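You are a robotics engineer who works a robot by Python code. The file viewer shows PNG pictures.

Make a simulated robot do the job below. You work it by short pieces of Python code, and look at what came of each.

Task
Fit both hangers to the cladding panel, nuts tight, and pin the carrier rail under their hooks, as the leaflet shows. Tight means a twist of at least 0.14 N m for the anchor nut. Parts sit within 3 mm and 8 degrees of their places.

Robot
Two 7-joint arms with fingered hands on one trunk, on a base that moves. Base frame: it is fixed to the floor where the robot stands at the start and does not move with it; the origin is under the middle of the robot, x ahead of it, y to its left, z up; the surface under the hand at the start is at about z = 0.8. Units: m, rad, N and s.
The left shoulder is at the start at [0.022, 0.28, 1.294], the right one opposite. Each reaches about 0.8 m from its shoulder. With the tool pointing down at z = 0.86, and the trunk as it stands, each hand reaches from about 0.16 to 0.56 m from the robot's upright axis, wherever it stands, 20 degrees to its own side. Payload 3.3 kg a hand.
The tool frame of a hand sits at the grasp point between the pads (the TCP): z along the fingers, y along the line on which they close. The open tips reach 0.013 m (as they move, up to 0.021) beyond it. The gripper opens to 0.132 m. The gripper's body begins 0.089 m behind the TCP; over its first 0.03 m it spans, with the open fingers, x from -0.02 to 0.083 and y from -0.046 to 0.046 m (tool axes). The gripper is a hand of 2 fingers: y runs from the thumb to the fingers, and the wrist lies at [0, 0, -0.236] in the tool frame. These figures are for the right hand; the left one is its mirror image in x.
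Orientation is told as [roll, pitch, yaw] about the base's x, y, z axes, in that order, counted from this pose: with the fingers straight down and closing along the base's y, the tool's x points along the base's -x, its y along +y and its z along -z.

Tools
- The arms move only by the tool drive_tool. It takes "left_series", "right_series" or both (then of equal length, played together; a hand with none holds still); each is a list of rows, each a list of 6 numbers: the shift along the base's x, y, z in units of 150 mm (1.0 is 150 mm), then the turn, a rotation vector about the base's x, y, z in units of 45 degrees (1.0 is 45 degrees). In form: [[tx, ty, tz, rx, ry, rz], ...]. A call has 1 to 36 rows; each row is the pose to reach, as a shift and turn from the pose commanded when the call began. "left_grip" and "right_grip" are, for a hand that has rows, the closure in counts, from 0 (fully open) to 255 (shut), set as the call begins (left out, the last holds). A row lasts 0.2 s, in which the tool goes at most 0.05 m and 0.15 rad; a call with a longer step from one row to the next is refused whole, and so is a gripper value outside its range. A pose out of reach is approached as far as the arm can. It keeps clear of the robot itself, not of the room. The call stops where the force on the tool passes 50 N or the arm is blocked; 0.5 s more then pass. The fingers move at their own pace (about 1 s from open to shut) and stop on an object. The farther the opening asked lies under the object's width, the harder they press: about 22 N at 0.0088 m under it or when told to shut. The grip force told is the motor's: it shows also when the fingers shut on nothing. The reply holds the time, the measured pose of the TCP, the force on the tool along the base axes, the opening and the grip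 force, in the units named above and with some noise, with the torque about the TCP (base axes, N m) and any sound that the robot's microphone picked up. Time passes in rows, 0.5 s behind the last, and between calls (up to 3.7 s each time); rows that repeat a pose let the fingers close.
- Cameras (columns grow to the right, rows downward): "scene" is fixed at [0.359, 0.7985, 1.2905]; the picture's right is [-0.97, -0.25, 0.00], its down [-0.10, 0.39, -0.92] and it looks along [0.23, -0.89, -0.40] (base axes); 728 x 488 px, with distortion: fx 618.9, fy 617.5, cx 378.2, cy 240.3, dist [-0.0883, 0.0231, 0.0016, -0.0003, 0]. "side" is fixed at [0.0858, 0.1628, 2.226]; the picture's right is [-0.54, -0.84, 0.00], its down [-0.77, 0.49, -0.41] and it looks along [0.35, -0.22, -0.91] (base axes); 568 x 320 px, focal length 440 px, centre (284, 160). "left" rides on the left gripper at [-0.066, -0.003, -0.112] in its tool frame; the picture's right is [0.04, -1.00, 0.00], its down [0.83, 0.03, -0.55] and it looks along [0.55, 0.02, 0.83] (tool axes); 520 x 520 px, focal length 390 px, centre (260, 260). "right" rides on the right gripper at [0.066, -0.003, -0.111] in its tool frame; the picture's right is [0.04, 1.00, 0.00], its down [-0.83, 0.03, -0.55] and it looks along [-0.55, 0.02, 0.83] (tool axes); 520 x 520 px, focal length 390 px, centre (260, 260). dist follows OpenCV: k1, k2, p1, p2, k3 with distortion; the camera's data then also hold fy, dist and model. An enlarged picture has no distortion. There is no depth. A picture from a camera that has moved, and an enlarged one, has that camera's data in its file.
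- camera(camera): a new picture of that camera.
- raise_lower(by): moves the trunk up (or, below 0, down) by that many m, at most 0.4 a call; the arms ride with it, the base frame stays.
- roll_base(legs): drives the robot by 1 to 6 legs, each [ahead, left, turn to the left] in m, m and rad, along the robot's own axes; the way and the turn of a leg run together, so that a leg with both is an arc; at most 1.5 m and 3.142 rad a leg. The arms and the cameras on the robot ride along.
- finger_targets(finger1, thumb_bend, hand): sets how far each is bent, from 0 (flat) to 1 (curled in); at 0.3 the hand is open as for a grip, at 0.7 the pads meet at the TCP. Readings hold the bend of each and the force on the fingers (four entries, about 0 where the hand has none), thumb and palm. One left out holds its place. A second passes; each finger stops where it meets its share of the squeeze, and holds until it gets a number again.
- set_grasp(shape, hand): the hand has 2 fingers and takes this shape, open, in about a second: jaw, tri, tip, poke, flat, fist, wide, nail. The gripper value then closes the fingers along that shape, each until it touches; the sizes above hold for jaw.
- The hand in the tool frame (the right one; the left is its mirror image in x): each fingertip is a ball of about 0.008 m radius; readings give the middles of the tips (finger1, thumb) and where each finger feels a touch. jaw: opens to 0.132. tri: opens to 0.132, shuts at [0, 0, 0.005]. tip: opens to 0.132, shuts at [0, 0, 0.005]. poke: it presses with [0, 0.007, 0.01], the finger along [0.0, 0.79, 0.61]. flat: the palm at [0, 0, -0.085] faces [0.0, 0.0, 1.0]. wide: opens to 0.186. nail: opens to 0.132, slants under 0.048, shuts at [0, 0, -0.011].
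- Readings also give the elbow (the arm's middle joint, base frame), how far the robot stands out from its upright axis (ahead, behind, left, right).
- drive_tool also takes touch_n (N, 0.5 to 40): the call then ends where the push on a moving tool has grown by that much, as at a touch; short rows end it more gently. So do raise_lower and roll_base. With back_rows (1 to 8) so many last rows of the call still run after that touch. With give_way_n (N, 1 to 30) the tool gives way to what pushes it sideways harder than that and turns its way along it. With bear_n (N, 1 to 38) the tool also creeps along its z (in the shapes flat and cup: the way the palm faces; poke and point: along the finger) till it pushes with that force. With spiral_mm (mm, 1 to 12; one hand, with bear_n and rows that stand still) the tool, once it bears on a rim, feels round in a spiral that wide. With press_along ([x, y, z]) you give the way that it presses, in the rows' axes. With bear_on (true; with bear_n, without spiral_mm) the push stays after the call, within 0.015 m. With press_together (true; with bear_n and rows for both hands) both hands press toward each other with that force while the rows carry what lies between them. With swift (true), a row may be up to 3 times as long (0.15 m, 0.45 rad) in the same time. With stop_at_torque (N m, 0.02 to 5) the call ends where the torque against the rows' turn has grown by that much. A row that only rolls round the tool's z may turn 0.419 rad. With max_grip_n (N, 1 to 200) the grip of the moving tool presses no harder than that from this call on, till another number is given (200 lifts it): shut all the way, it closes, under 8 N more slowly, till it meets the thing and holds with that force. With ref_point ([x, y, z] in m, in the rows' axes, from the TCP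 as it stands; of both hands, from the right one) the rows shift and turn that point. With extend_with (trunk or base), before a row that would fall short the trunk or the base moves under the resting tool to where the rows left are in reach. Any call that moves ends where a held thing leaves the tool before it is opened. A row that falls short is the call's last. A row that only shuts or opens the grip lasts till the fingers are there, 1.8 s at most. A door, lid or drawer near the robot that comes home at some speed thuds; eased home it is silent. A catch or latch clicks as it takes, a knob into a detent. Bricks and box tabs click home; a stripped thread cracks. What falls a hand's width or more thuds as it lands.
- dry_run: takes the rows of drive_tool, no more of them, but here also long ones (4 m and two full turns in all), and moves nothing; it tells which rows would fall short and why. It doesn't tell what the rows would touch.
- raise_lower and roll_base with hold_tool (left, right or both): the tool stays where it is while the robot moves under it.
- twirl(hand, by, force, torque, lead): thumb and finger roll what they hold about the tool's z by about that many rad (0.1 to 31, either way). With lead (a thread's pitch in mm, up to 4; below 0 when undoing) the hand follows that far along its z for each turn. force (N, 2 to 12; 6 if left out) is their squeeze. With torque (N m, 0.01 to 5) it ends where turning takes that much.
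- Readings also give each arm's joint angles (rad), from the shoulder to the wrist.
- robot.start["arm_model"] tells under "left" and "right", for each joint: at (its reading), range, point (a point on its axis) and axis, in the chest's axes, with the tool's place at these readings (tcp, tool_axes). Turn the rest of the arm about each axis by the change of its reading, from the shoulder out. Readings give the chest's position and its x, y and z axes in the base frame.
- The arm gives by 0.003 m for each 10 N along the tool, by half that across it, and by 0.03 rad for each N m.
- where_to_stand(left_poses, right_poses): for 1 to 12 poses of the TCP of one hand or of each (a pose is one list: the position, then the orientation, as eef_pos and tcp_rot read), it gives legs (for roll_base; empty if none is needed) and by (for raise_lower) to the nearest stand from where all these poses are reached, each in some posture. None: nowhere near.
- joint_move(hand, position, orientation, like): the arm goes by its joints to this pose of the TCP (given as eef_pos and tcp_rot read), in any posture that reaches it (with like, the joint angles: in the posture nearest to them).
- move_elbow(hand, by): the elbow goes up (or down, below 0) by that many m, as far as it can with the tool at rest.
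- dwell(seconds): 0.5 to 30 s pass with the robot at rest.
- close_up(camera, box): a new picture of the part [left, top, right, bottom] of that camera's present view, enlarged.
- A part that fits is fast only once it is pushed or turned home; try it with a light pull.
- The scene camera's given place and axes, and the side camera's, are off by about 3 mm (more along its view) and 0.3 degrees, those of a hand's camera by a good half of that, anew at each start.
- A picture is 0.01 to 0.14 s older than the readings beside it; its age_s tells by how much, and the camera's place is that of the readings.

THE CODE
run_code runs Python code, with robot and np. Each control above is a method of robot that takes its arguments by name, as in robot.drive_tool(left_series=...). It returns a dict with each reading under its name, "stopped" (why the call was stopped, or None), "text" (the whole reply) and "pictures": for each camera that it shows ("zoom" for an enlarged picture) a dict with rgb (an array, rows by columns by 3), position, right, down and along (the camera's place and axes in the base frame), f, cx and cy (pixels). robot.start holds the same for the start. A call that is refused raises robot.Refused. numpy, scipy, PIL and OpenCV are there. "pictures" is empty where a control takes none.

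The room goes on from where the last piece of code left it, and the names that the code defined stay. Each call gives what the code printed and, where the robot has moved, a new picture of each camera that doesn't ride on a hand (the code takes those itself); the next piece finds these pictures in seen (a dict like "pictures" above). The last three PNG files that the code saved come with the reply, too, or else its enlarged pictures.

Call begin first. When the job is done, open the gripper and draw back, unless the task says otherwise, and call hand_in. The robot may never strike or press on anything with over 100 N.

Request:
begin()

```text
The code runs in /workdir/runs/start0.
clock: 0.0
left_eef_pos: [0.3884, 0.1259, 1.0892]
left_tcp_rot: [0.0, 0.004, 0.001]
left_wrist_force: [0.1, 0.1, 0.1]
left_ft_torque: [0.02, -0.03, -0.01]
left_width: 0.132
left_grasp_force: 0.0
left_shape: jaw
left_bend: [0.3, 0.3]
left_finger forces: [0.0, 0.0, 0.0, 0.1, 0.0, 0.0]
left_fingertips: [[-0.0005, 0.0744, 0.0047], [-0.0002, -0.0744, 0.0052]]
left_joint angles: [2.063, 0.183, -1.88, 1.648, -1.321, 0.457, -1.695]
left_elbow: [0.2815, 0.3068, 1.4236]
right_eef_pos: [0.3801, -0.1521, 1.1285]
right_tcp_rot: [0.001, 0.002, -0.001]
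right_wrist_force: [-1.3, -0.3, 0.6]
right_ft_torque: [0.03, 0.01, 0.0]
right_width: 0.1319
right_grasp_force: 0.0
right_shape: jaw
right_bend: [0.3, 0.3]
right_finger forces: [0.0, 0.1, 0.0, 0.0, 0.0, 0.0]
right_fingertips: [[0.0, 0.0737, 0.0048], [-0.0004, -0.0735, 0.0047]]
right_joint angles: [2.285, 0.237, -2.04, 1.758, -1.166, 0.618, 1.484]
right_elbow: [0.2487, -0.3245, 1.4726]
trunk travel left (down, up): [-0.575, 0.186]
robot x, y, heading: [-0.002, 0.0007, -0.002]
stands out: [0.481, 0.28, 0.367, 0.387]
chest position: [0.0066, -0.0005, 1.2938]
chest axes: [[0.9999, 0.0, -0.0113], [0.0, 1.0, 0.0002], [0.0113, -0.0002, 0.9999]]
at 0 s; pictures: scene, side
```

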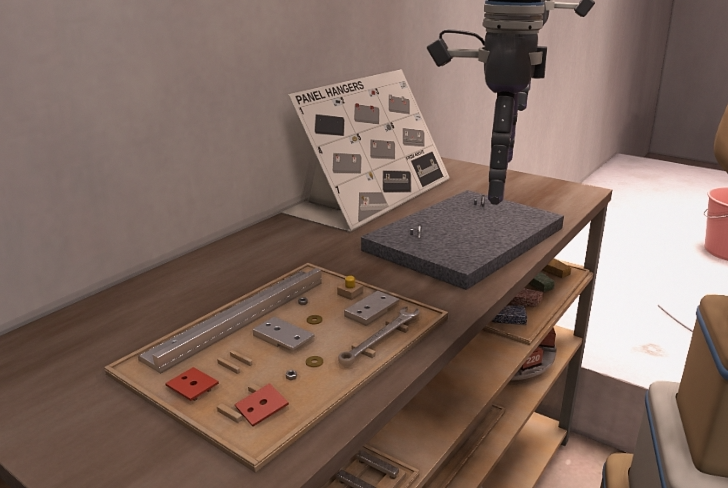

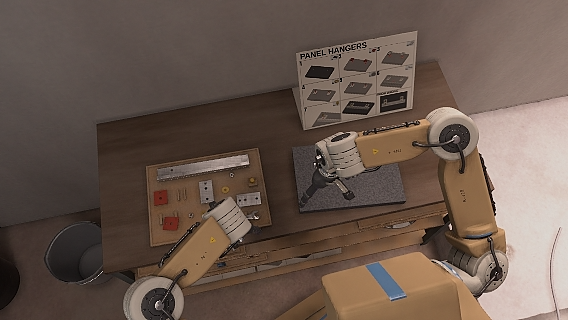

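```python
from PIL import Image
import json
print(robot.start.keys())
print(robot.start["arm_model"])
def save(p,name):
    Image.fromarray(p['rgb']).save(name)
r=robot.close_up(camera="scene", box=[280,60,460,235]); save(r['pictures']['zoom'],'a.png'); print(r['text'])
print({k:v for k,v in r['pictures']['zoom'].items() if k!='rgb'}, r['pictures']['zoom']['rgb'].shape)
r=robot.close_up(camera="side", box=[285,25,425,135]); save(r['pictures']['zoom'],'b.png')
r=robot.close_up(camera="scene", box=[100,250,460,480]); save(r['pictures']['zoom'],'c.png')
```

```text
dict_keys(['stopped', 'text', 'clock', 'left_eef_pos', 'left_tcp_rot', 'left_wrist_force', 'left_ft_torque', 'left_width', 'left_grasp_force', 'left_shape', 'left_bend', 'left_finger forces', 'left_fingertips', 'left_joint angles', 'left_elbow', 'right_eef_pos', 'right_tcp_rot', 'right_wrist_force', 'right_ft_torque', 'right_width', 'right_grasp_force', 'right_shape', 'right_bend', 'right_finger forces', 'right_fingertips', 'right_joint angles', 'right_elbow', 'trunk travel left (down, up)', 'robot x, y, heading', 'stands out', 'chest position', 'chest axes', 'pictures', 'arm_model'])
{'left': {'at': [2.06385, 0.18326, -1.87902, 1.64707, -1.32087, 0.45658, -1.69419], 'range': [[-1.15192, 2.96706], [-0.40143, 2.56563], [-2.56563, 2.56563], [0.03491, 2.51327], [-1.46608, 1.46608], [-2.00713, 2.00713], [-3.00197, 3.00197]], 'point': [[0.0149, 0.2144, 0.0009], [0.0149, 0.2804, 0.0009], [0.0904, 0.2963, 0.0418], [0.275, 0.307, 0.1322], [0.3457, 0.1224, 0.1017], [0.3776, 0.1262, 0.0386], [0.3783, 0.1262, -0.0164]], 'axis': [[0.0, -1.0, 0.0002], [-0.4768, 0.0001, 0.879], [-0.8643, -0.1823, -0.4687], [0.4057, 0.2982, -0.864], [-0.8845, -0.1104, -0.4534], [-0.1231, 0.9924, -0.0016], [-0.0141, -0.0001, 0.9999]], 'slides':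 [False, False, False, False, False, False, False], 'tcp': [0.3809, 0.1262, -0.1977], 'tool_axes': [[-0.9999, -0.0001, -0.0141], [-0.0001, 1.0, 0.0001], [0.0141, 0.0001, -0.9999]]}, 'right': {'at': [2.28446, 0.23789, -2.04012, 1.75737, -1.16571, 0.61715, 1.48353], 'range': [[-1.15192, 2.96706], [-0.40143, 2.56563], [-2.56563, 2.56563], [0.03491, 2.51327], [-1.46608, 1.46608], [-2.00713, 2.00713], [-3.00197, 3.00197]], 'point': [[0.0149, -0.214, 0.001], [0.0149, -0.28, 0.001], [0.0789, -0.3006, 0.0568], [0.241, -0.3241, 0.1813], [0.3256, -0.1488, 0.1351], [0.3672, -0.1524, 0.078], [0.368, -0.1525, 0.023]], 'axis': [[0.0, -1.0, 0.0002], [0.6575, -0.0001, -0.7534], [0.7322, -0.2355, 0.6391], [-0.5061, 0.4397, 0.7419], [0.8041, -0.0706, 0.5903], [0.0873, 0.9962, 0.0003], [0.0143, -0.0009, -0.9999]], 'slides': [False, False, False, False, False, False, False], 'tcp': [0.3706, -0.1526, -0.1583], 'tool_axes': [[-0.9999, 0.0002, -0.0143], [0.0002, 1.0, -0.0009], [0.0143, -0.0009, -0.9999]]}}
2.74 times; it has an f, cx and cy of its own
{'position': array([0.359 , 0.7985, 1.2905]), 'right': array([-0.9677, -0.2519,  0.    ]), 'down': array([-0.1015,  0.3897, -0.9153]), 'along': array([ 0.2306, -0.8858, -0.4027]), 'f': 1693.1, 'cx': 386.6, 'cy': 499.8, 'age_s': 0.039} (485, 728, 3)
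at 0 s; pictures: a.png, b.png, c.png
```

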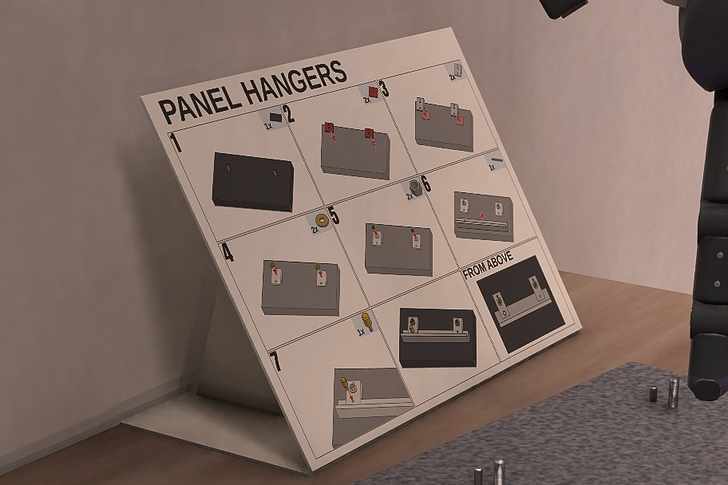

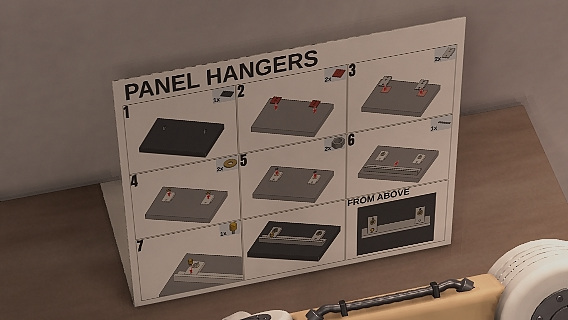

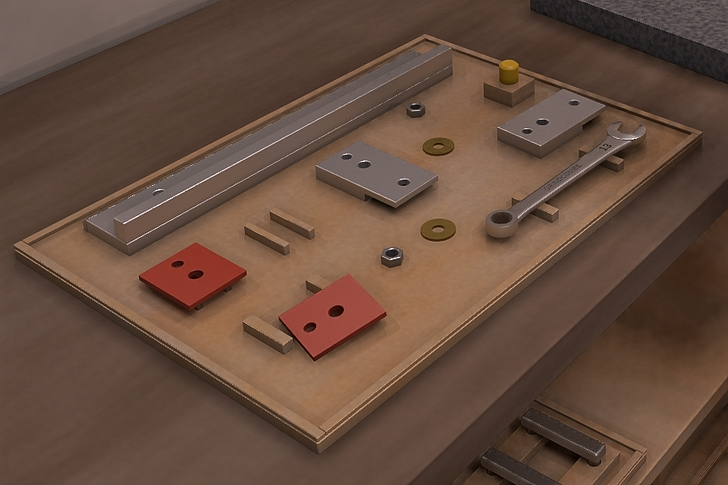

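```python
r=robot.camera(camera="left"); L=r['pictures']['left']; save(L,'a.png')
r=robot.camera(camera="right"); R=r['pictures']['right']; save(R,'b.png')
print({k:v for k,v in L.items() if k!='rgb'});print({k:v for k,v in R.items() if k!='rgb'})
r=robot.close_up(camera="side", box=[140,140,290,250]); save(r['pictures']['zoom'],'c.png')
```

```text
{'position': array([0.4554, 0.1223, 1.2011]), 'right': array([-0.04  , -0.9992, -0.0014]), 'down': array([-0.8315,  0.0324,  0.5545]), 'along': array([-0.554 ,  0.0233, -0.8322]), 'f': 389.6, 'cx': 260.0, 'cy': 260.0, 'age_s': 0.045}
{'position': array([ 0.3139, -0.1551,  1.239 ]), 'right': array([-3.880e-02,  9.993e-01, -9.000e-04]), 'down': array([0.8337, 0.0329, 0.5512]), 'along': array([ 0.5508,  0.0206, -0.8344]), 'f': 389.6, 'cx': 260.0, 'cy': 260.0, 'age_s': 0.036}
at 0 s; pictures: a.png, b.png, c.png
```

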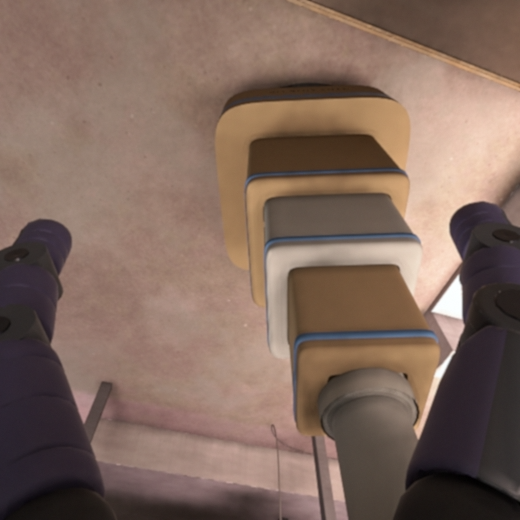

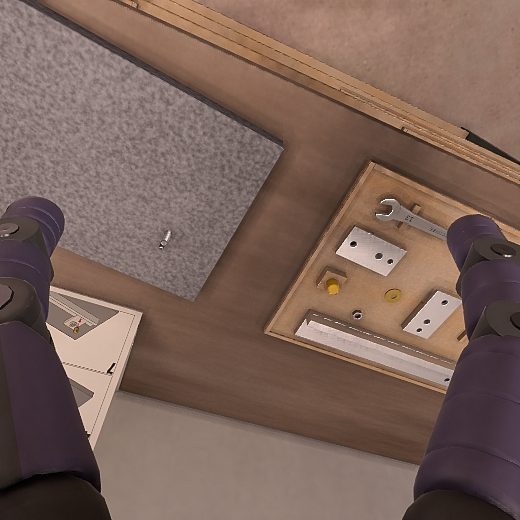

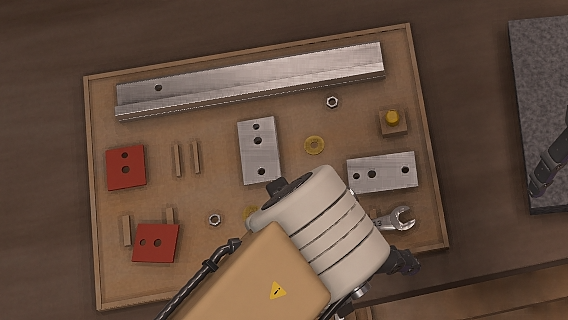

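```python
def zoom(cam,box,name=None):
    r=robot.close_up(camera=cam, box=[int(b) for b in box]); p=r['pictures']['zoom']
    if name: save(p,name)
    return p
a=zoom('side',[335,80,425,128]); b=zoom('side',[295,85,375,130]); c=zoom('scene',[345,140,460,228])
save(a,'a.png');save(b,'b.png');save(c,'c.png')
```

```text
at 0 s; pictures: a.png, b.png, c.png
```

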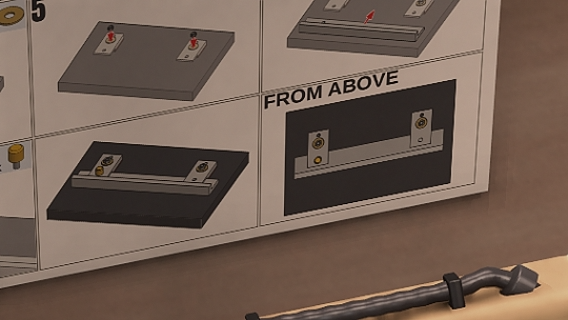

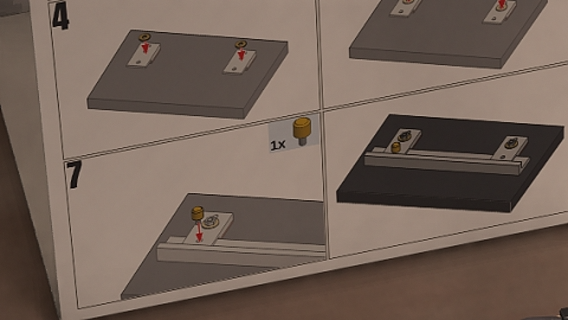

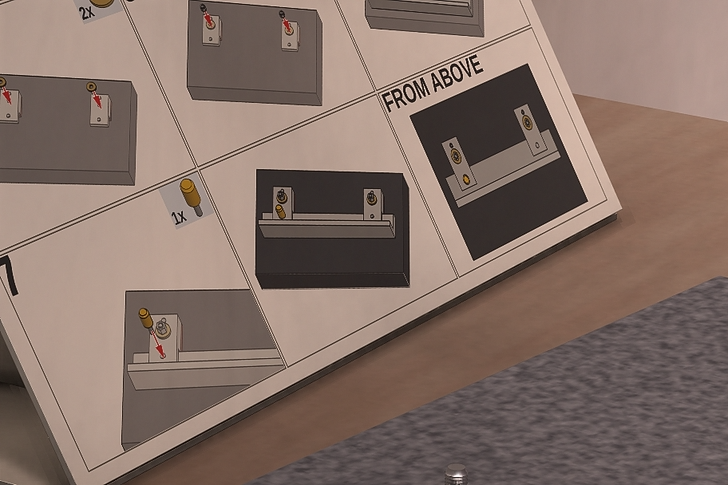

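```python
import cv2
from scipy.spatial.transform import Rotation as Rot
np.set_printoptions(precision=4,suppress=True,linewidth=160)
def ray(p,u,v):
    f=p['f']; fy=p.get('fy',f)
    if 'dist' in p and p['dist'] is not None:
        K=np.array([[f,0,p['cx']],[0,fy,p['cy']],[0,0,1]])
        x,y=cv2.undistortPoints(np.array([[[u,v]]],float),K,np.array(p['dist'],float))[0,0]
    else:
        x=(u-p['cx'])/f; y=(v-p['cy'])/fy
    d=np.array(p['along'])+x*np.array(p['right'])+y*np.array(p['down'])
    return np.array(p['position']),d/np.linalg.norm(d)
def bp(p,u,v,z):
    o,d=ray(p,u,v); return o+d*(z-o[2])/d[2]
def proj(p,X):
    X=np.array(X)-np.array(p['position']); z=X@p['along']
    x=X@p['right']/z; y=X@p['down']/z
    if 'dist' in p and p['dist'] is not None:
        k1,k2,p1,p2,k3=p['dist']; r2=x*x+y*y; s=1+k1*r2+k2*r2*r2
        x,y=x*s+2*p1*x*y+p2*(r2+2*x*x), y*s+p1*(r2+2*y*y)+2*p2*x*y
    return np.stack([p['cx']+p['f']*x,p['cy']+p.get('fy',p['f'])*y],-1)
def tri(obs):
    A=np.zeros((3,3));b=np.zeros(3);rs=[]
    for p,u,v in obs:
        o,d=ray(p,u,v);M=np.eye(3)-np.outer(d,d);A+=M;b+=M@o;rs.append((o,M))
    X=np.linalg.solve(A,b)
    return X,[round(float(np.linalg.norm(M@(X-o))),4) for o,M in rs]
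S0=robot.start['pictures']['scene']; D0=robot.start['pictures']['side']
print({k:v for k,v in S0.items() if k!='rgb'})
print('panel front-left top',tri([(S0,467,275),(D0,300,208),(R,284,147)]))
print('panel back-left top',tri([(S0,361,237),(D0,293,147),(R,193,300)]))
print('panel front-right top',tri([(S0,563,216),(D0,406,198)]))
print('tray FR',tri([(S0,447,312),(D0,272,224),(R,371,160)]))
print('tray BR',tri([(S0,308,263),(D0,258,148),(R,264,332)]))
print('tray BL',tri([(S0,104,368),(D0,146,166)]))
print('tray FL',tri([(S0,256,467),(D0,150,246)]))
print('leaflet TL',tri([(S0,289,94),(D0,296,53)]))
print('leaflet TR',tri([(S0,402,69),(D0,417,31)]))
print('leaflet BL',tri([(S0,351,228),(D0,304,130),(R,143,312)]))
print('leaflet BR',tri([(S0,449,178),(D0,412,109)]))
for uv in [(97,123),(437,60),(104,272),(400,213)]: print(bp(D0,*uv,0.8))
```

```text
{'position': array([0.359 , 0.7985, 1.2905]), 'right': array([-0.9677, -0.2519,  0.    ]), 'down': array([-0.1015,  0.3897, -0.9153]), 'along': array([ 0.2306, -0.8858, -0.4027]), 'f': 618.9, 'cx': 378.2, 'cy': 240.3, 'fy': 617.5, 'dist': array([-0.0883,  0.0231,  0.0016, -0.0003,  0.    ]), 'model': 'radial', 'age_s': 0.039}
panel front-left top (array([ 0.4457, -0.1277,  0.8236]), [0.0016, 0.004, 0.0047])
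panel back-left top (array([ 0.657 , -0.2346,  0.823 ]), [0.0047, 0.0055, 0.0009])
panel front-right top (array([ 0.286 , -0.4534,  0.8212]), [0.0003, 0.0003])
tray FR (array([ 0.4594, -0.0246,  0.8071]), [0.0049, 0.0037, 0.0016])
tray BR (array([ 0.727 , -0.1323,  0.8077]), [0.0039, 0.005, 0.0016])
tray BL (array([0.8779, 0.2394, 0.8074]), [0.0043, 0.0043])
tray FL (array([0.6088, 0.349 , 0.8062]), [0.0018, 0.0018])
leaflet TL (array([ 0.8418, -0.3621,  1.0622]), [0.0042, 0.0042])
leaflet TR (array([ 0.6985, -0.7554,  1.0625]), [0.0032, 0.0032])
leaflet BL (array([ 0.7002, -0.3125,  0.8044]), [0.0056, 0.0046, 0.001])
leaflet BR (array([ 0.559 , -0.7075,  0.7996]), [0.0052, 0.0052])
[1.1342 0.317  0.8   ]
[ 0.676 -0.935  0.8  ]
[0.6117 0.5094 0.8   ]
[ 0.2577 -0.4115  0.8   ]
at 0 s; pictures: none, as the robot has not moved
```

```python
TH=np.radians(-22)
U=np.array([np.cos(TH),np.sin(TH),0]);V=np.array([-np.sin(TH),np.cos(TH),0]);Z=np.array([0,0,1.])
def T(u,v,z): return U*u+V*v+Z*z
def toT(X): return np.array([X@U,X@V,X[2]])
print('stud L',toT(tri([(S0,419,237),(R,166,241)])[0]))
print('stud R',toT(bp(S0,483,206,0.823)))
for nm,uv in dict(shim1=(192,383),shim2=(261,404),h1=(283,335),h2=(371,305),pin=(350,280),railL=(150,358),railR=(315,272),nut1=(303,300),nut2=(291,375),w1=(315,319),w2=(315,361)).items():
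    print(nm,toT(bp(S0,*uv,0.812)))
for pts in [[T(0.64,-0.03,0.84)],[T(0.64,-0.03,0.84),T(0.62,-0.24,0.84)],[T(0.68,0.35,0.82)],[T(0.64,-0.03,0.84),T(0.6,0.3,0.82)]]:
    r=robot.where_to_stand(right_poses=[list(p)+[0,0,TH] for p in pts]); print(r['text'])
```

```text
stud L [ 0.6151 -0.0326  0.8269]
stud R [ 0.5956 -0.2608  0.823 ]
shim1 [0.6034 0.5038 0.812 ]
shim2 [0.503  0.4795 0.812 ]
h1 [0.5907 0.3526 0.812 ]
h2 [0.5421 0.2088 0.812 ]
pin [0.6213 0.1627 0.812 ]
railL [0.694  0.5035 0.812 ]
railR [0.6885 0.1754 0.812 ]
nut1 [0.6377 0.2602 0.812 ]
nut2 [0.5149 0.4151 0.812 ]
w1 [0.5837 0.2921 0.812 ]
w2 [0.5111 0.3731 0.812 ]
legs: [[0.075, 0.0, 0.0], [0.0, 0.0, 0.262]]
by: -0.1
legs: [[0.075, 0.0, 0.0], [0.0, 0.0, 0.262]]
by: -0.1
legs: [[0.225, 0.3, 0.0], [0.0, 0.0, 0.262]]
by: -0.2
legs: [[0.15, 0.15, 0.0], [0.0, 0.0, 0.262]]
by: -0.2
at 0 s; pictures: scene, side
```

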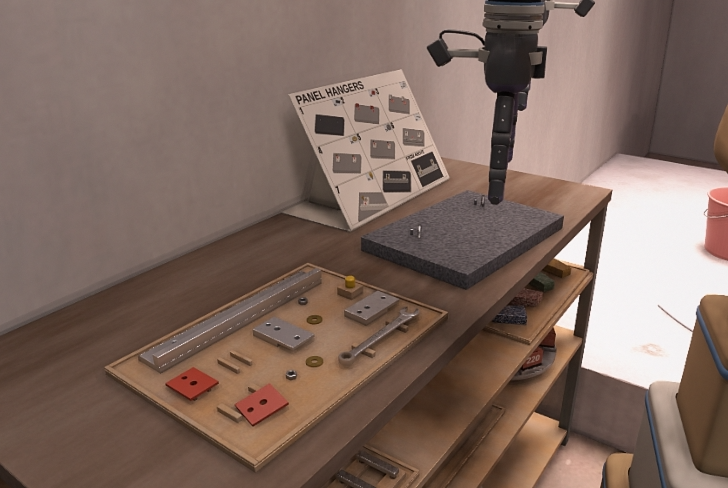

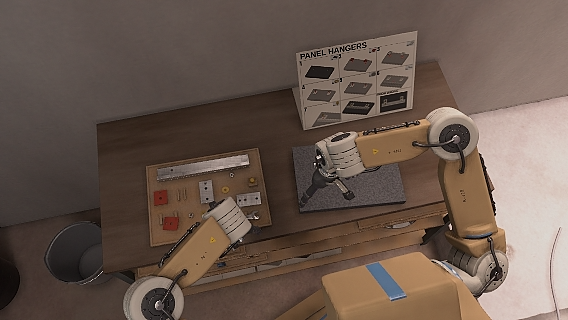

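```python
for z in [0.1,0.2,0.3]:
    print(z,[bp(L,*uv,z) for uv in [(310,86),(310,100),(215,150),(410,130),(230,260)]])
r=robot.roll_base(legs=[[0,0,float(TH)]]); print(r['text'])
r=robot.camera(camera="left"); L=r['pictures']['left']; save(L,'a.png')
r=robot.camera(camera="right"); R=r['pictures']['right']; save(R,'b.png')
```

```text
0.1 [array([0.264 , 0.0006, 0.1   ]), array([ 0.2293, -0.0005,  0.1   ]), array([0.105 , 0.2666, 0.1   ]), array([ 0.1395, -0.2804,  0.1   ]), array([-0.2736,  0.2549,  0.1   ])]
0.2 [array([0.2813, 0.0116, 0.2   ]), array([0.2499, 0.0106, 0.2   ]), array([0.1368, 0.2535, 0.2   ]), array([ 0.1682, -0.2438,  0.2   ]), array([-0.2074,  0.2429,  0.2   ])]
0.3 [array([0.2987, 0.0227, 0.3   ]), array([0.2704, 0.0218, 0.3   ]), array([0.1686, 0.2404, 0.3   ]), array([ 0.1969, -0.2072,  0.3   ]), array([-0.1412,  0.2309,  0.3   ])]
clock: 1.7
left_eef_pos: [0.4104, -0.0263, 1.0885]
left_tcp_rot: [0.0, 0.001, -0.378]
left_wrist_force: [0.5, -0.5, 0.2]
left_ft_torque: [0.02, -0.01, -0.01]
left_width: 0.132
left_grasp_force: 0.1
left_shape: jaw
left_bend: [0.3, 0.3]
left_finger forces: [0.0, 0.0, 0.0, 0.0, 0.1, 0.0]
left_fingertips: [[-0.0005, 0.0744, 0.0047], [-0.0002, -0.0744, 0.0052]]
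left_joint angles: [2.063, 0.183, -1.881, 1.644, -1.321, 0.457, -1.696]
left_elbow: [0.3794, 0.1796, 1.4234]
right_eef_pos: [0.2983, -0.282, 1.1279]
right_tcp_rot: [0.0, 0.001, -0.379]
right_wrist_force: [-0.4, 0.1, -0.4]
right_ft_torque: [-0.01, -0.01, 0.02]
right_width: 0.1319
right_grasp_force: 0.1
right_shape: jaw
right_bend: [0.3, 0.3]
right_finger forces: [0.0, 0.1, 0.0, 0.0, 0.0, 0.0]
right_fingertips: [[0.0, 0.0737, 0.0048], [-0.0004, -0.0735, 0.0047]]
right_joint angles: [2.283, 0.237, -2.042, 1.754, -1.166, 0.618, 1.48]
right_elbow: [0.1136, -0.3933, 1.4729]
trunk travel left (down, up): [-0.575, 0.186]
robot x, y, heading: [-0.0023, 0.0017, -0.381]
stands out: [0.481, 0.296, 0.368, 0.387]
chest position: [0.0067, -0.0029, 1.2935]
chest axes: [[0.9292, -0.3693, -0.0113], [0.3694, 0.9293, -0.0001], [0.0106, -0.0041, 0.9999]]
at 2 s; pictures: scene, side, a.png, b.png
```

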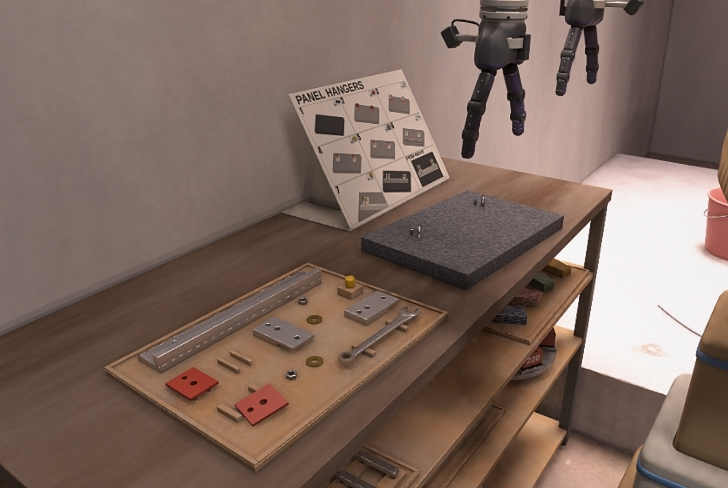

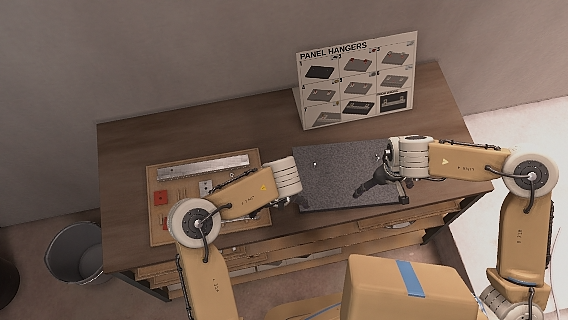

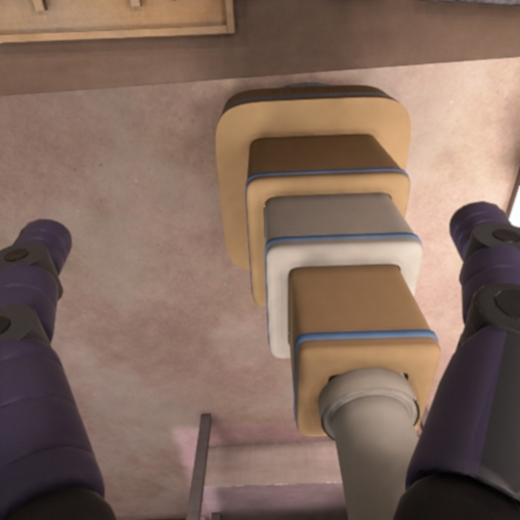

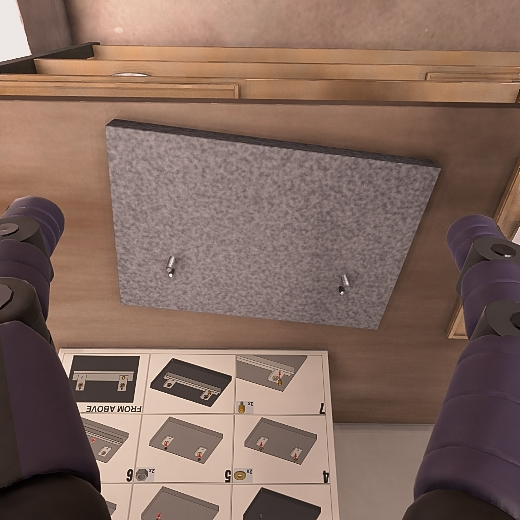

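```python
def rot(p): return p['rgb'][::-1,::-1]
def mosaic(ims,name,cols=2):
    h=max(i.shape[0] for i in ims);w=max(i.shape[1] for i in ims)
    rows=(len(ims)+cols-1)//cols
    M=np.zeros((rows*h,cols*w,3),np.uint8)
    for k,i in enumerate(ims): M[(k//cols)*h:(k//cols)*h+i.shape[0],(k%cols)*w:(k%cols)*w+i.shape[1]]=i
    Image.fromarray(M).save(name)
boxes=[[232,342,332,442],[145,342,245,442],[55,340,150,435],[232,405,335,508],[140,405,240,505],[60,400,155,495]]
ims=[rot(zoom('right',b)) for b in boxes]
mosaic(ims[:3],'a.png',3); mosaic(ims[3:],'b.png',3)
for uv in [(0,98),(260,100),(500,106)]: print(toT(bp(R,*uv,0.8)))
for uv in [(0,95),(260,76),(500,59)]: print(toT(bp(L,*uv,0.8)))
```

```text
[ 0.415  -0.4286  0.8   ]
[ 0.404  -0.1523  0.8   ]
[0.398 0.105 0.8  ]
[0.3892 0.3801 0.8   ]
[0.3966 0.129  0.8   ]
[ 0.4027 -0.0919  0.8   ]
at 2 s; pictures: a.png, b.png
```

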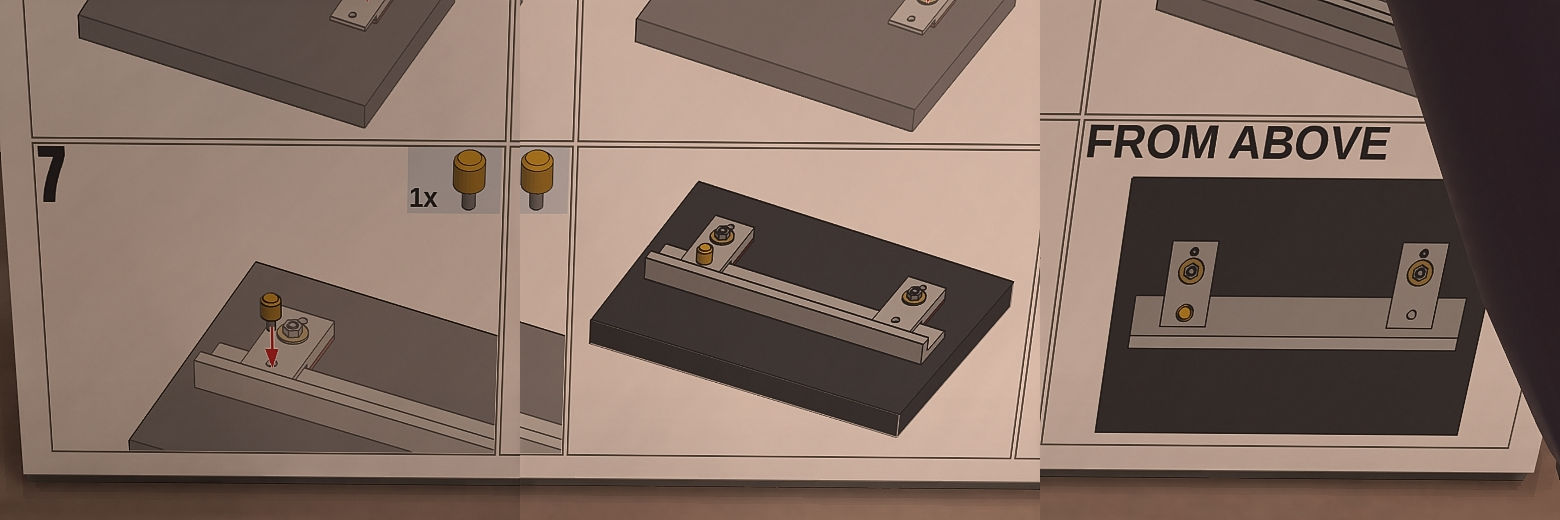

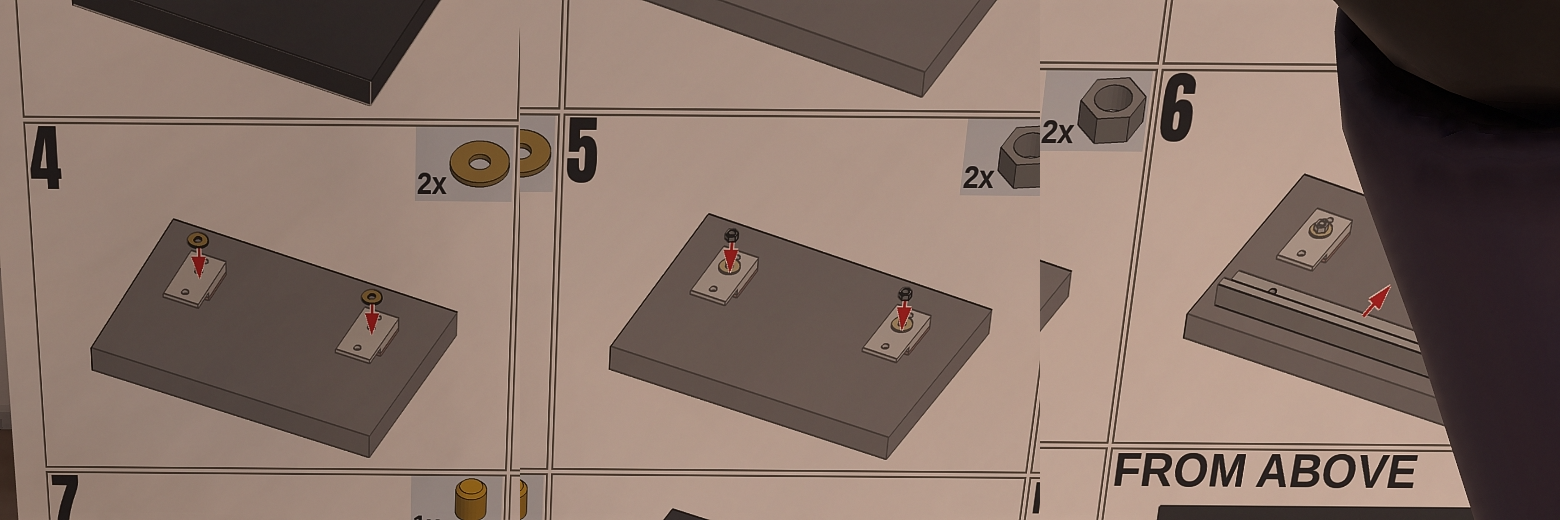

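```python
R0=np.diag([-1.,1,-1])
def rpy2R(r): return Rot.from_euler('xyz',r).as_matrix()@R0
def R2rpy(M): return Rot.from_matrix(M@R0.T).as_euler('xyz')
ST={'r':r}
def upd(r):
    if 'right_eef_pos' in r: ST['r']=r
    return r
print(r.keys())
r=upd(robot.dwell(seconds=0.5))
def pose(h='right'):
    r=ST['r']; return np.array(r[h+'_eef_pos']),rpy2R(r[h+'_tcp_rot'])
def brief(r=None,h='right'):
    r=r or ST['r']
    print('t',r['clock'],'pos',np.array(r[h+'_eef_pos']),'T',toT(np.array(r[h+'_eef_pos'])),'rot',np.degrees(r[h+'_tcp_rot']).round(2),'F',r[h+'_wrist_force'],'Tq',r[h+'_ft_torque'],'w',r[h+'_width'],'gf',r[h+'_grasp_force'],'stop',r['stopped'])
    t=r['text'].split('\n')
    keys=[k for k in r.keys()]
    ex=[l for l in t if not any(l.startswith(k+':') for k in keys)]
    if ex: print('   ',' | '.join(ex))
def mkrows(dp,rv,vs=0.03,rs=0.1,nmin=1,hold=0):
    n=int(max(nmin,np.ceil(np.linalg.norm(dp)/vs),np.ceil(np.linalg.norm(rv)/rs)))
    rows=[list(np.r_[dp*(k/n)/0.15,rv*(k/n)/(np.pi/4)]) for k in range(1,n+1)]
    return [[float(x) for x in q] for q in rows+[rows[-1]]*hold]
def rel(dp,rv=(0,0,0),h='right',vs=0.03,rs=0.1,nmin=1,hold=0,grip=None,**kw):
    rows=mkrows(np.array(dp,float),np.array(rv,float),vs,rs,nmin,hold)
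    a={h+'_series':rows}
    if grip is not None: a[h+'_grip']=int(grip)
    return upd(robot.drive_tool(**a,**kw))
def goto(p,Rm=None,h='right',**kw):
    p0,M0=pose(h)
    rv=np.zeros(3) if Rm is None else Rot.from_matrix(Rm@M0.T).as_rotvec()
    return rel(np.array(p)-p0,rv,h,**kw)
def dry(p,Rm=None,h='right'):
    p0,M0=pose(h)
    rv=np.zeros(3) if Rm is None else Rot.from_matrix(Rm@M0.T).as_rotvec()
    return robot.dry_run(**{h+'_series':mkrows(np.array(p)-p0,rv)})['text']
def down(yaw): return rpy2R([0,0,yaw])
print(dry(T(0.3,0.36,1.15),None,'left'))
r=goto(T(0.3,0.36,1.15),None,'left'); brief(r,'left')
for i in range(4):
    r=upd(robot.dwell(seconds=0.5)); print(r['right_eef_pos'],r['right_tcp_rot'],r['right_wrist_force'],r['robot x, y, heading'])
```

```text
dict_keys(['stopped', 'text', 'taken', 'pictures'])
every row is in reach
left fingertips at the last pose, as now bent (base frame): [[0.438, 0.291, 1.146], [0.383, 0.152, 1.146]]
t 5.1 pos [0.4104 0.2221 1.1516] T [0.2973 0.3597 1.1516] rot [  0.     0.06 -21.54] F [0.3, 0.2, 0.0] Tq [0.01, 0.04, -0.01] w 0.132 gf 0.1 stop None
[0.2977, -0.2811, 1.1271] [-0.001, 0.001, -0.377] [0.8, -0.1, 0.2] [-0.0023, 0.0018, -0.38]
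[0.2977, -0.2811, 1.1271] [-0.001, 0.001, -0.377] [0.4, -0.1, 0.3] [-0.0023, 0.0018, -0.38]
[0.2977, -0.2811, 1.1271] [-0.001, 0.001, -0.377] [-0.3, -0.1, 0.4] [-0.0023, 0.0018, -0.38]
[0.2977, -0.2811, 1.1271] [-0.001, 0.001, -0.377] [0.5, 0.5, 0.9] [-0.0023, 0.0018, -0.38]
at 7 s; pictures: scene, side
```

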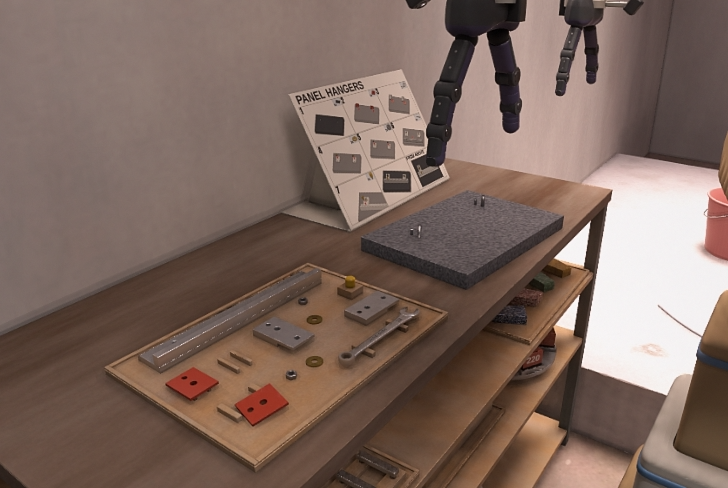

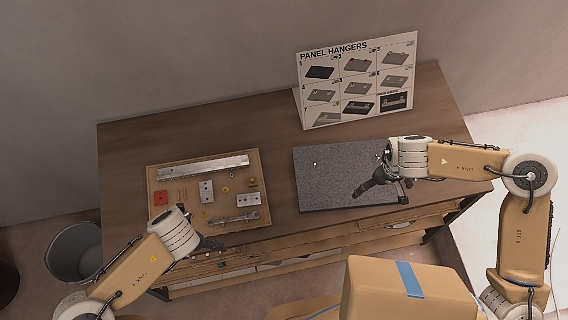

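```python
r=upd(robot.raise_lower(by=-0.12,hold_tool='both')); print(r['text'])
for u in [0.5,0.55,0.6,0.65]:
    print(u,dry(T(u,-0.26,0.84),down(TH)))
```

```text
clock: 9.3
left_eef_pos: [0.4103, 0.2217, 1.1516]
left_tcp_rot: [0.0, 0.001, -0.376]
left_wrist_force: [-0.3, 0.1, -0.1]
left_ft_torque: [0.04, 0.01, -0.03]
left_width: 0.132
left_grasp_force: 0.1
left_shape: jaw
left_bend: [0.3, 0.3]
left_finger forces: [0.0, 0.0, 0.1, 0.1, 0.0, 0.1]
left_fingertips: [[-0.0005, 0.0744, 0.0047], [-0.0002, -0.0744, 0.0052]]
left_joint angles: [2.941, 0.679, -2.428, 1.948, -1.466, 0.911, -2.274]
left_elbow: [0.259, 0.3808, 1.4273]
left hand out of reach, approached as far as the arm can: row 1
right_eef_pos: [0.2977, -0.2805, 1.1288]
right_tcp_rot: [-0.001, 0.001, -0.377]
right_wrist_force: [0.5, 1.1, -0.3]
right_ft_torque: [-0.03, 0.01, 0.0]
right_width: 0.1319
right_grasp_force: 0.1
right_shape: jaw
right_bend: [0.3, 0.3]
right_finger forces: [0.0, 0.1, 0.0, 0.0, 0.0, 0.0]
right_fingertips: [[0.0, 0.0737, 0.0048], [-0.0004, -0.0735, 0.0047]]
right_joint angles: [2.519, 0.164, -2.065, 1.555, -1.309, 0.908, 1.278]
right_elbow: [0.0856, -0.3605, 1.4243]
trunk travel left (down, up): [-0.477, 0.284]
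robot x, y, heading: [-0.0023, 0.0018, -0.38]
stands out: [0.427, 0.296, 0.525, 0.369]
chest position: [0.0097, -0.0018, 1.1956]
chest axes: [[0.9293, -0.3683, -0.0282], [0.3684, 0.9297, -0.001], [0.0266, -0.0095, 0.9996]]
0.5 every row is in reach
right fingertips at the last pose, as now bent (base frame): [[0.392, -0.362, 0.835], [0.336, -0.499, 0.835]]
0.55 right hand would fall short: row 12 (row 12: joint 3 at its end (1 is at the shoulder); short by 0.007 m and 0.0 rad; another posture of the arm reaches the last pose; with extend_with the robot looks for a place from which the rows are in reach)
right fingertips at the last pose, as now bent (base frame): [[0.438, -0.38, 0.835], [0.383, -0.517, 0.835]]
0.6 right hand would fall short: row 11, 12, 13 (row 11: joint 3 at its end (1 is at the shoulder); short by 0.03 m and 0.0 rad; the last pose is in reach with the trunk moved by -0.1 m; with extend_with the robot looks for a place from which the rows are in reach)
right fingertips at the last pose, as now bent (base frame): [[0.485, -0.399, 0.835], [0.429, -0.536, 0.835]]
0.65 right hand would fall short: row 9, 10, 11, 12, 13, 14 (row 9: joint 3 at its end (1 is at the shoulder); short by 0.02 m and 0.0 rad; no clear posture reaches the last pose from here; it does with the base 0.1 m ahead and 0.0 to the left and the trunk moved by -0.15; with extend_with the robot looks for a place from which the rows are in reach)
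right fingertips at the last pose, as now bent (base frame): [[0.531, -0.418, 0.835], [0.475, -0.555, 0.835]]
at 9 s; pictures: scene, side
```

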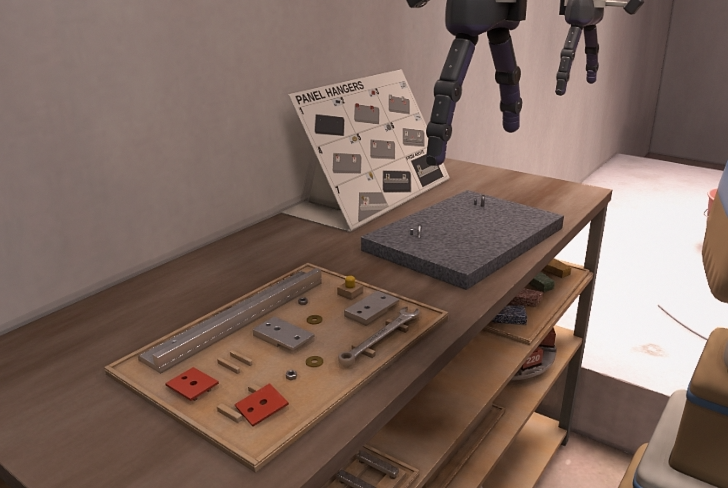

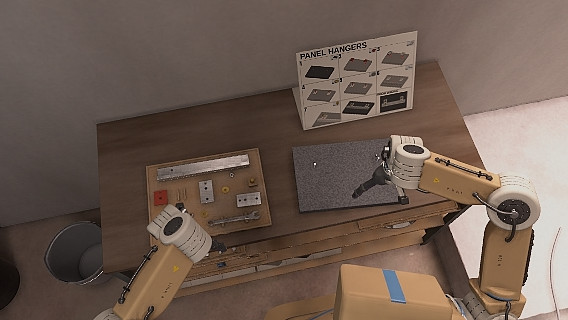

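```python
from scipy.optimize import least_squares
AM=robot.start['arm_model']
def fk(q,h='right'):
    m=AM[h]; Rm=np.eye(3); t=np.zeros(3); pts=[]
    for i in range(7):
        a=np.array(m['axis'][i]);a=a/np.linalg.norm(a);p=np.array(m['point'][i])
        pts.append(Rm@p+t)
        Ri=Rot.from_rotvec(a*(q[i]-m['at'][i])).as_matrix()
        t=Rm@(p-Ri@p)+t; Rm=Rm@Ri
    return Rm@np.array(m['tcp'])+t, Rm@np.array(m['tool_axes']).T, pts
r=ST['r'];C=np.array(r['chest axes']).T
p,M,pts=fk(r['right_joint angles']); print(C@p+r['chest position'],r['right_eef_pos'],R2rpy(C@M),C@pts[3]+r['chest position'])
def ik(p,M,h='right',q0=None,w=0.01):
    lo,hi=np.array(AM[h]['range']).T; mid=(lo+hi)/2;half=(hi-lo)/2
    def f(q):
        pp,MM,_=fk(q,h)
        e=((q-mid)/half)**5; e[6]*=0.3
        return np.r_[(pp-p)*10,Rot.from_matrix(MM@M.T).as_rotvec()*2,w*e]
    s=least_squares(f,np.array(AM[h]['at'] if q0 is None else q0),bounds=(lo,hi),max_nfev=60)
    return s.x,np.linalg.norm(s.fun[:3])/10,np.linalg.norm(s.fun[3:6])/2,np.minimum(s.x-lo,hi-s.x)
# map in chest frame, tool down
for dz in [-0.45,-0.35]:
    print('dz',dz,' rows x, cols y')
    for x in [-0.2,-0.1,0,0.1,0.2,0.3,0.4]:
        s=''
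        for y in [-0.4,-0.5,-0.6,-0.7]:
            q,e,er,mg=ik(np.array([x,y,dz]),down(-np.pi/2))
            s+=f' {"ok" if e<0.002 and er<0.01 else "--"} {mg[:6].min():.2f}(j{mg[:6].argmin()+1}) q7={q[6]:5.2f} |'
        print(x,s)
```

```text
[ 0.2936 -0.2788  1.1319] [0.2977, -0.2805, 1.1288] [-0.0019 -0.0024 -0.3773] [ 0.0853 -0.3574  1.4208]
dz -0.45  rows x, cols y
-0.2  -- 0.00(j2) q7= 0.89 | -- 0.00(j2) q7= 0.72 | ok 0.08(j3) q7= 0.64 | ok 0.28(j5) q7=-0.07 |
-0.1  -- 0.00(j2) q7= 1.05 | ok 0.01(j3) q7= 0.98 | ok 0.19(j3) q7= 0.91 | ok 0.32(j2) q7= 0.44 |
0  ok 0.07(j4) q7= 1.44 | ok 0.20(j3) q7= 1.38 | ok 0.30(j3) q7= 1.18 | ok 0.26(j3) q7= 0.75 |
0.1  ok 0.13(j4) q7= 2.16 | ok 0.38(j4) q7= 1.78 | ok 0.74(j4) q7= 1.57 | ok 0.90(j5) q7= 1.36 |
0.2  ok 0.36(j4) q7= 2.32 | ok 0.49(j5) q7= 1.90 | ok 0.54(j5) q7= 1.56 | ok 0.49(j5) q7= 1.16 |
0.3  ok 0.37(j5) q7= 2.27 | ok 0.40(j5) q7= 1.89 | ok 0.41(j5) q7= 1.51 | ok 0.12(j3) q7= 1.59 |
0.4  ok 0.37(j5) q7= 2.10 | ok 0.38(j5) q7= 1.74 | ok 0.11(j3) q7= 1.73 | -- 0.00(j3) q7= 1.91 |
dz -0.35  rows x, cols y
-0.2  -- 0.00(j2) q7= 0.82 | ok 0.00(j2) q7= 0.78 | ok 0.13(j3) q7= 0.93 | ok 0.23(j2) q7= 0.46 |
-0.1  -- 0.00(j2) q7= 0.82 | ok 0.18(j4) q7= 1.12 | ok 0.26(j2) q7= 1.18 | ok 0.31(j2) q7= 0.79 |
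0  -- 0.00(j4) q7= 1.45 | ok 0.08(j4) q7= 1.50 | ok 0.31(j2) q7= 1.35 | ok 0.49(j2) q7= 1.26 |
0.1  -- 0.00(j4) q7= 2.19 | ok 0.14(j4) q7= 1.91 | ok 0.53(j2) q7= 1.58 | ok 0.47(j5) q7= 1.21 |
0.2  ok 0.08(j4) q7= 2.59 | ok 0.23(j5) q7= 2.05 | ok 0.31(j5) q7= 1.64 | ok 0.10(j5) q7= 1.07 |
0.3  ok 0.23(j5) q7= 2.46 | ok 0.18(j5) q7= 2.02 | ok 0.18(j5) q7= 1.57 | ok 0.23(j3) q7= 1.11 |
0.4  ok 0.28(j5) q7= 2.26 | ok 0.25(j5) q7= 1.88 | ok 0.24(j5) q7= 1.40 | -- 0.00(j3) q7= 1.49 |
at 9 s; pictures: none, as the robot has not moved
```

```python
print('pink bucket',toT(bp(S0,720,255,0)),'cord',toT(bp(S0,660,306,0)),toT(bp(S0,700,335,0)))
print('grey bucket',toT(bp(D0,85,255,0)),toT(bp(D0,75,250,0.25)),'black',toT(bp(D0,15,285,0.0)))
print('cord side',toT(bp(D0,555,230,0)),toT(bp(D0,550,310,0)))
print('legs',toT(bp(D0,168,298,0)),toT(bp(D0,425,243,0)),toT(bp(S0,565,444,0)))
print('posts',toT(bp(L,206,413,0)),toT(bp(L,260,447,0)))
r=robot.camera(camera="left"); L2=r['pictures']['left']; save(L2,'a.png')
save(zoom('scene',[480,60,728,488]),'b.png')
```

```text
pink bucket [ 0.2903 -2.3631  0.    ] cord [ 0.4121 -1.6377  0.    ] [ 0.2223 -1.4929  0.    ]
grey bucket [0.6807 1.0857 0.    ] [0.6375 1.0288 0.25  ] black [0.5931 1.4244 0.    ]
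cord side [ 0.368  -1.3118  0.    ] [ 0.0026 -1.1168  0.    ]
legs [0.3938 0.6879 0.    ] [ 0.4255 -0.6272  0.    ] [ 0.4318 -0.5979  0.    ]
posts [-1.2521  0.4622  0.    ] [-1.5616  0.203   0.    ]
at 9 s; pictures: a.png, b.png
```

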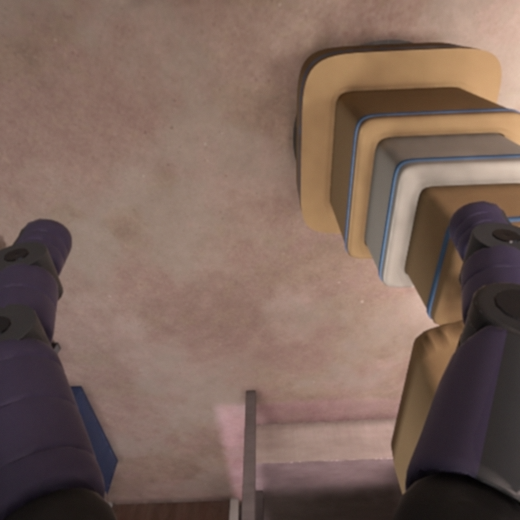

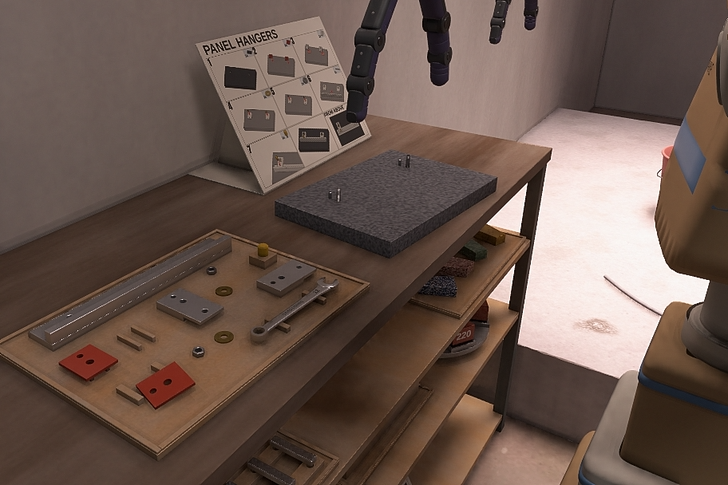

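```python
TH=np.radians(-20.2)
U=np.array([np.cos(TH),np.sin(TH),0]);V=np.array([-np.sin(TH),np.cos(TH),0])
r=upd(robot.raise_lower(by=0.08)); brief(r)
hd=r['robot x, y, heading'][2]
r=upd(robot.roll_base(legs=[[-0.05,0,0],[0,0,float(TH+np.pi/2-hd)]])); brief(r); print(r['robot x, y, heading'],r['stands out'],r['chest position'])
def chest():
    r=ST['r']; return np.array(r['chest position']),np.array(r['chest axes']).T
c,C=chest()
pl=c+C@np.array([0.28,0.26,-0.33])
print(dry(pl,None,'left'))
r=goto(pl,None,'left'); brief(r,'left'); print(r['stands out'],r['left_joint angles'])
```

```text
t 10.9 pos [ 0.2979 -0.2804  1.2079] T [ 0.3764 -0.1603  1.2079] rot [ -0.06   0.06 -21.6 ] F [0.3, 0.2, 0.1] Tq [0.0, 0.01, -0.02] w 0.1319 gf 0.1 stop None
t 15.5 pos [0.2358 0.3165 1.2089] T [0.112  0.3785 1.2089] rot [-0.06  0.   68.41] F [0.5, 0.2, 0.0] Tq [-0.02, 0.0, -0.02] w 0.1319 gf 0.1 stop None
[-0.0466, 0.0196, 1.2] [0.428, 0.305, 0.524, 0.37] [-0.0444, 0.0239, 1.2744]
every row is in reach
left fingertips at the last pose, as now bent (base frame): [[-0.253, 0.403, 0.935], [-0.114, 0.349, 0.935]]
t 18.2 pos [-0.1848  0.3796  0.9402] T [-0.3045  0.2924  0.9402] rot [ 0.11  0.23 68.41] F [0.6, 0.3, -0.7] Tq [-0.01, 0.02, 0.01] w 0.132 gf 0.0 stop None
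[0.428, 0.305, 0.51, 0.371] [1.906, 0.646, -2.171, 2.304, -1.105, -0.063, -1.578]
at 18 s; pictures: scene, side
```

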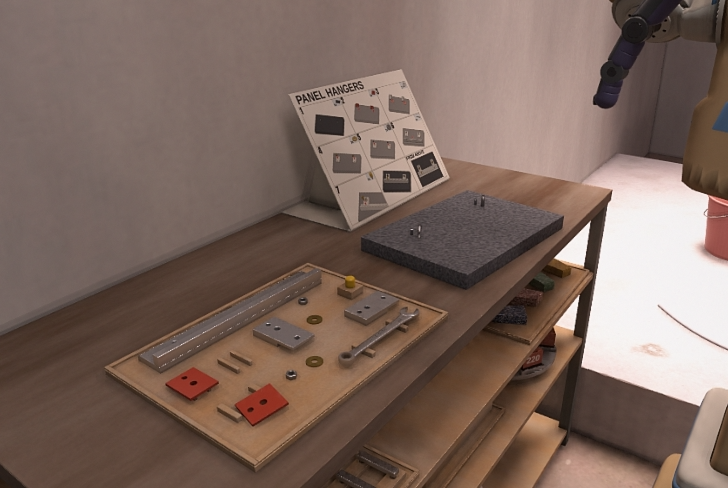

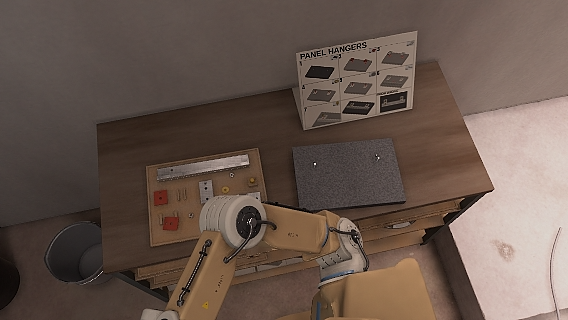

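```python
def base():
    b=ST['r']['robot x, y, heading']; return np.r_[toT(np.array([b[0],b[1],0]))[:2],np.degrees(b[2]-TH)]
def base_to(u,v,**kw):
    b=ST['r']['robot x, y, heading']; d=T(u,v,0)[:2]-np.array(b[:2]); hd=b[2]
    a=d@[np.cos(hd),np.sin(hd)]; l=d@[-np.sin(hd),np.cos(hd)]
    dt=TH+np.pi/2-hd
    legs=[[float(a),float(l),0.0]]
    if abs(dt)>0.025: legs.append([0,0,float(dt)])
    r=upd(robot.roll_base(legs=legs,**kw)); print('base',base(),r['stopped']); return r
print(dry(T(0.42,0.3,1.03),down(TH)))
r=goto(T(0.42,0.3,1.03),down(TH)); brief(r); print(r['right_joint angles'],r['right_elbow'])
base_to(0.05,0.05); brief()
r=robot.camera(camera="right"); R=r['pictures']['right']; Image.fromarray(rot(R)).save('a.png')
```

```text
every row is in reach
right fingertips at the last pose, as now bent (base frame): [[0.524, 0.204, 1.026], [0.473, 0.065, 1.026]]
t 22.6 pos [0.4975 0.1353 1.0302] T [0.4202 0.2988 1.0302] rot [  0.     0.06 -20.4 ] F [0.0, 0.6, -0.1] Tq [-0.01, -0.01, -0.03] w 0.1319 gf 0.1 stop None
[2.48, 1.178, -2.471, 1.983, -1.407, 0.26, 2.227] [0.5048, -0.0696, 1.3665]
base [ 0.0501  0.0537 88.6685] None
t 24.2 pos [0.6091 0.1459 1.0301] T [0.5213 0.3472 1.0301] rot [  0.     0.17 -20.4 ] F [-0.2, 0.6, 0.4] Tq [0.0, 0.0, 0.0] w 0.1319 gf 0.1 stop None
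at 24 s; pictures: scene, side, a.png
```

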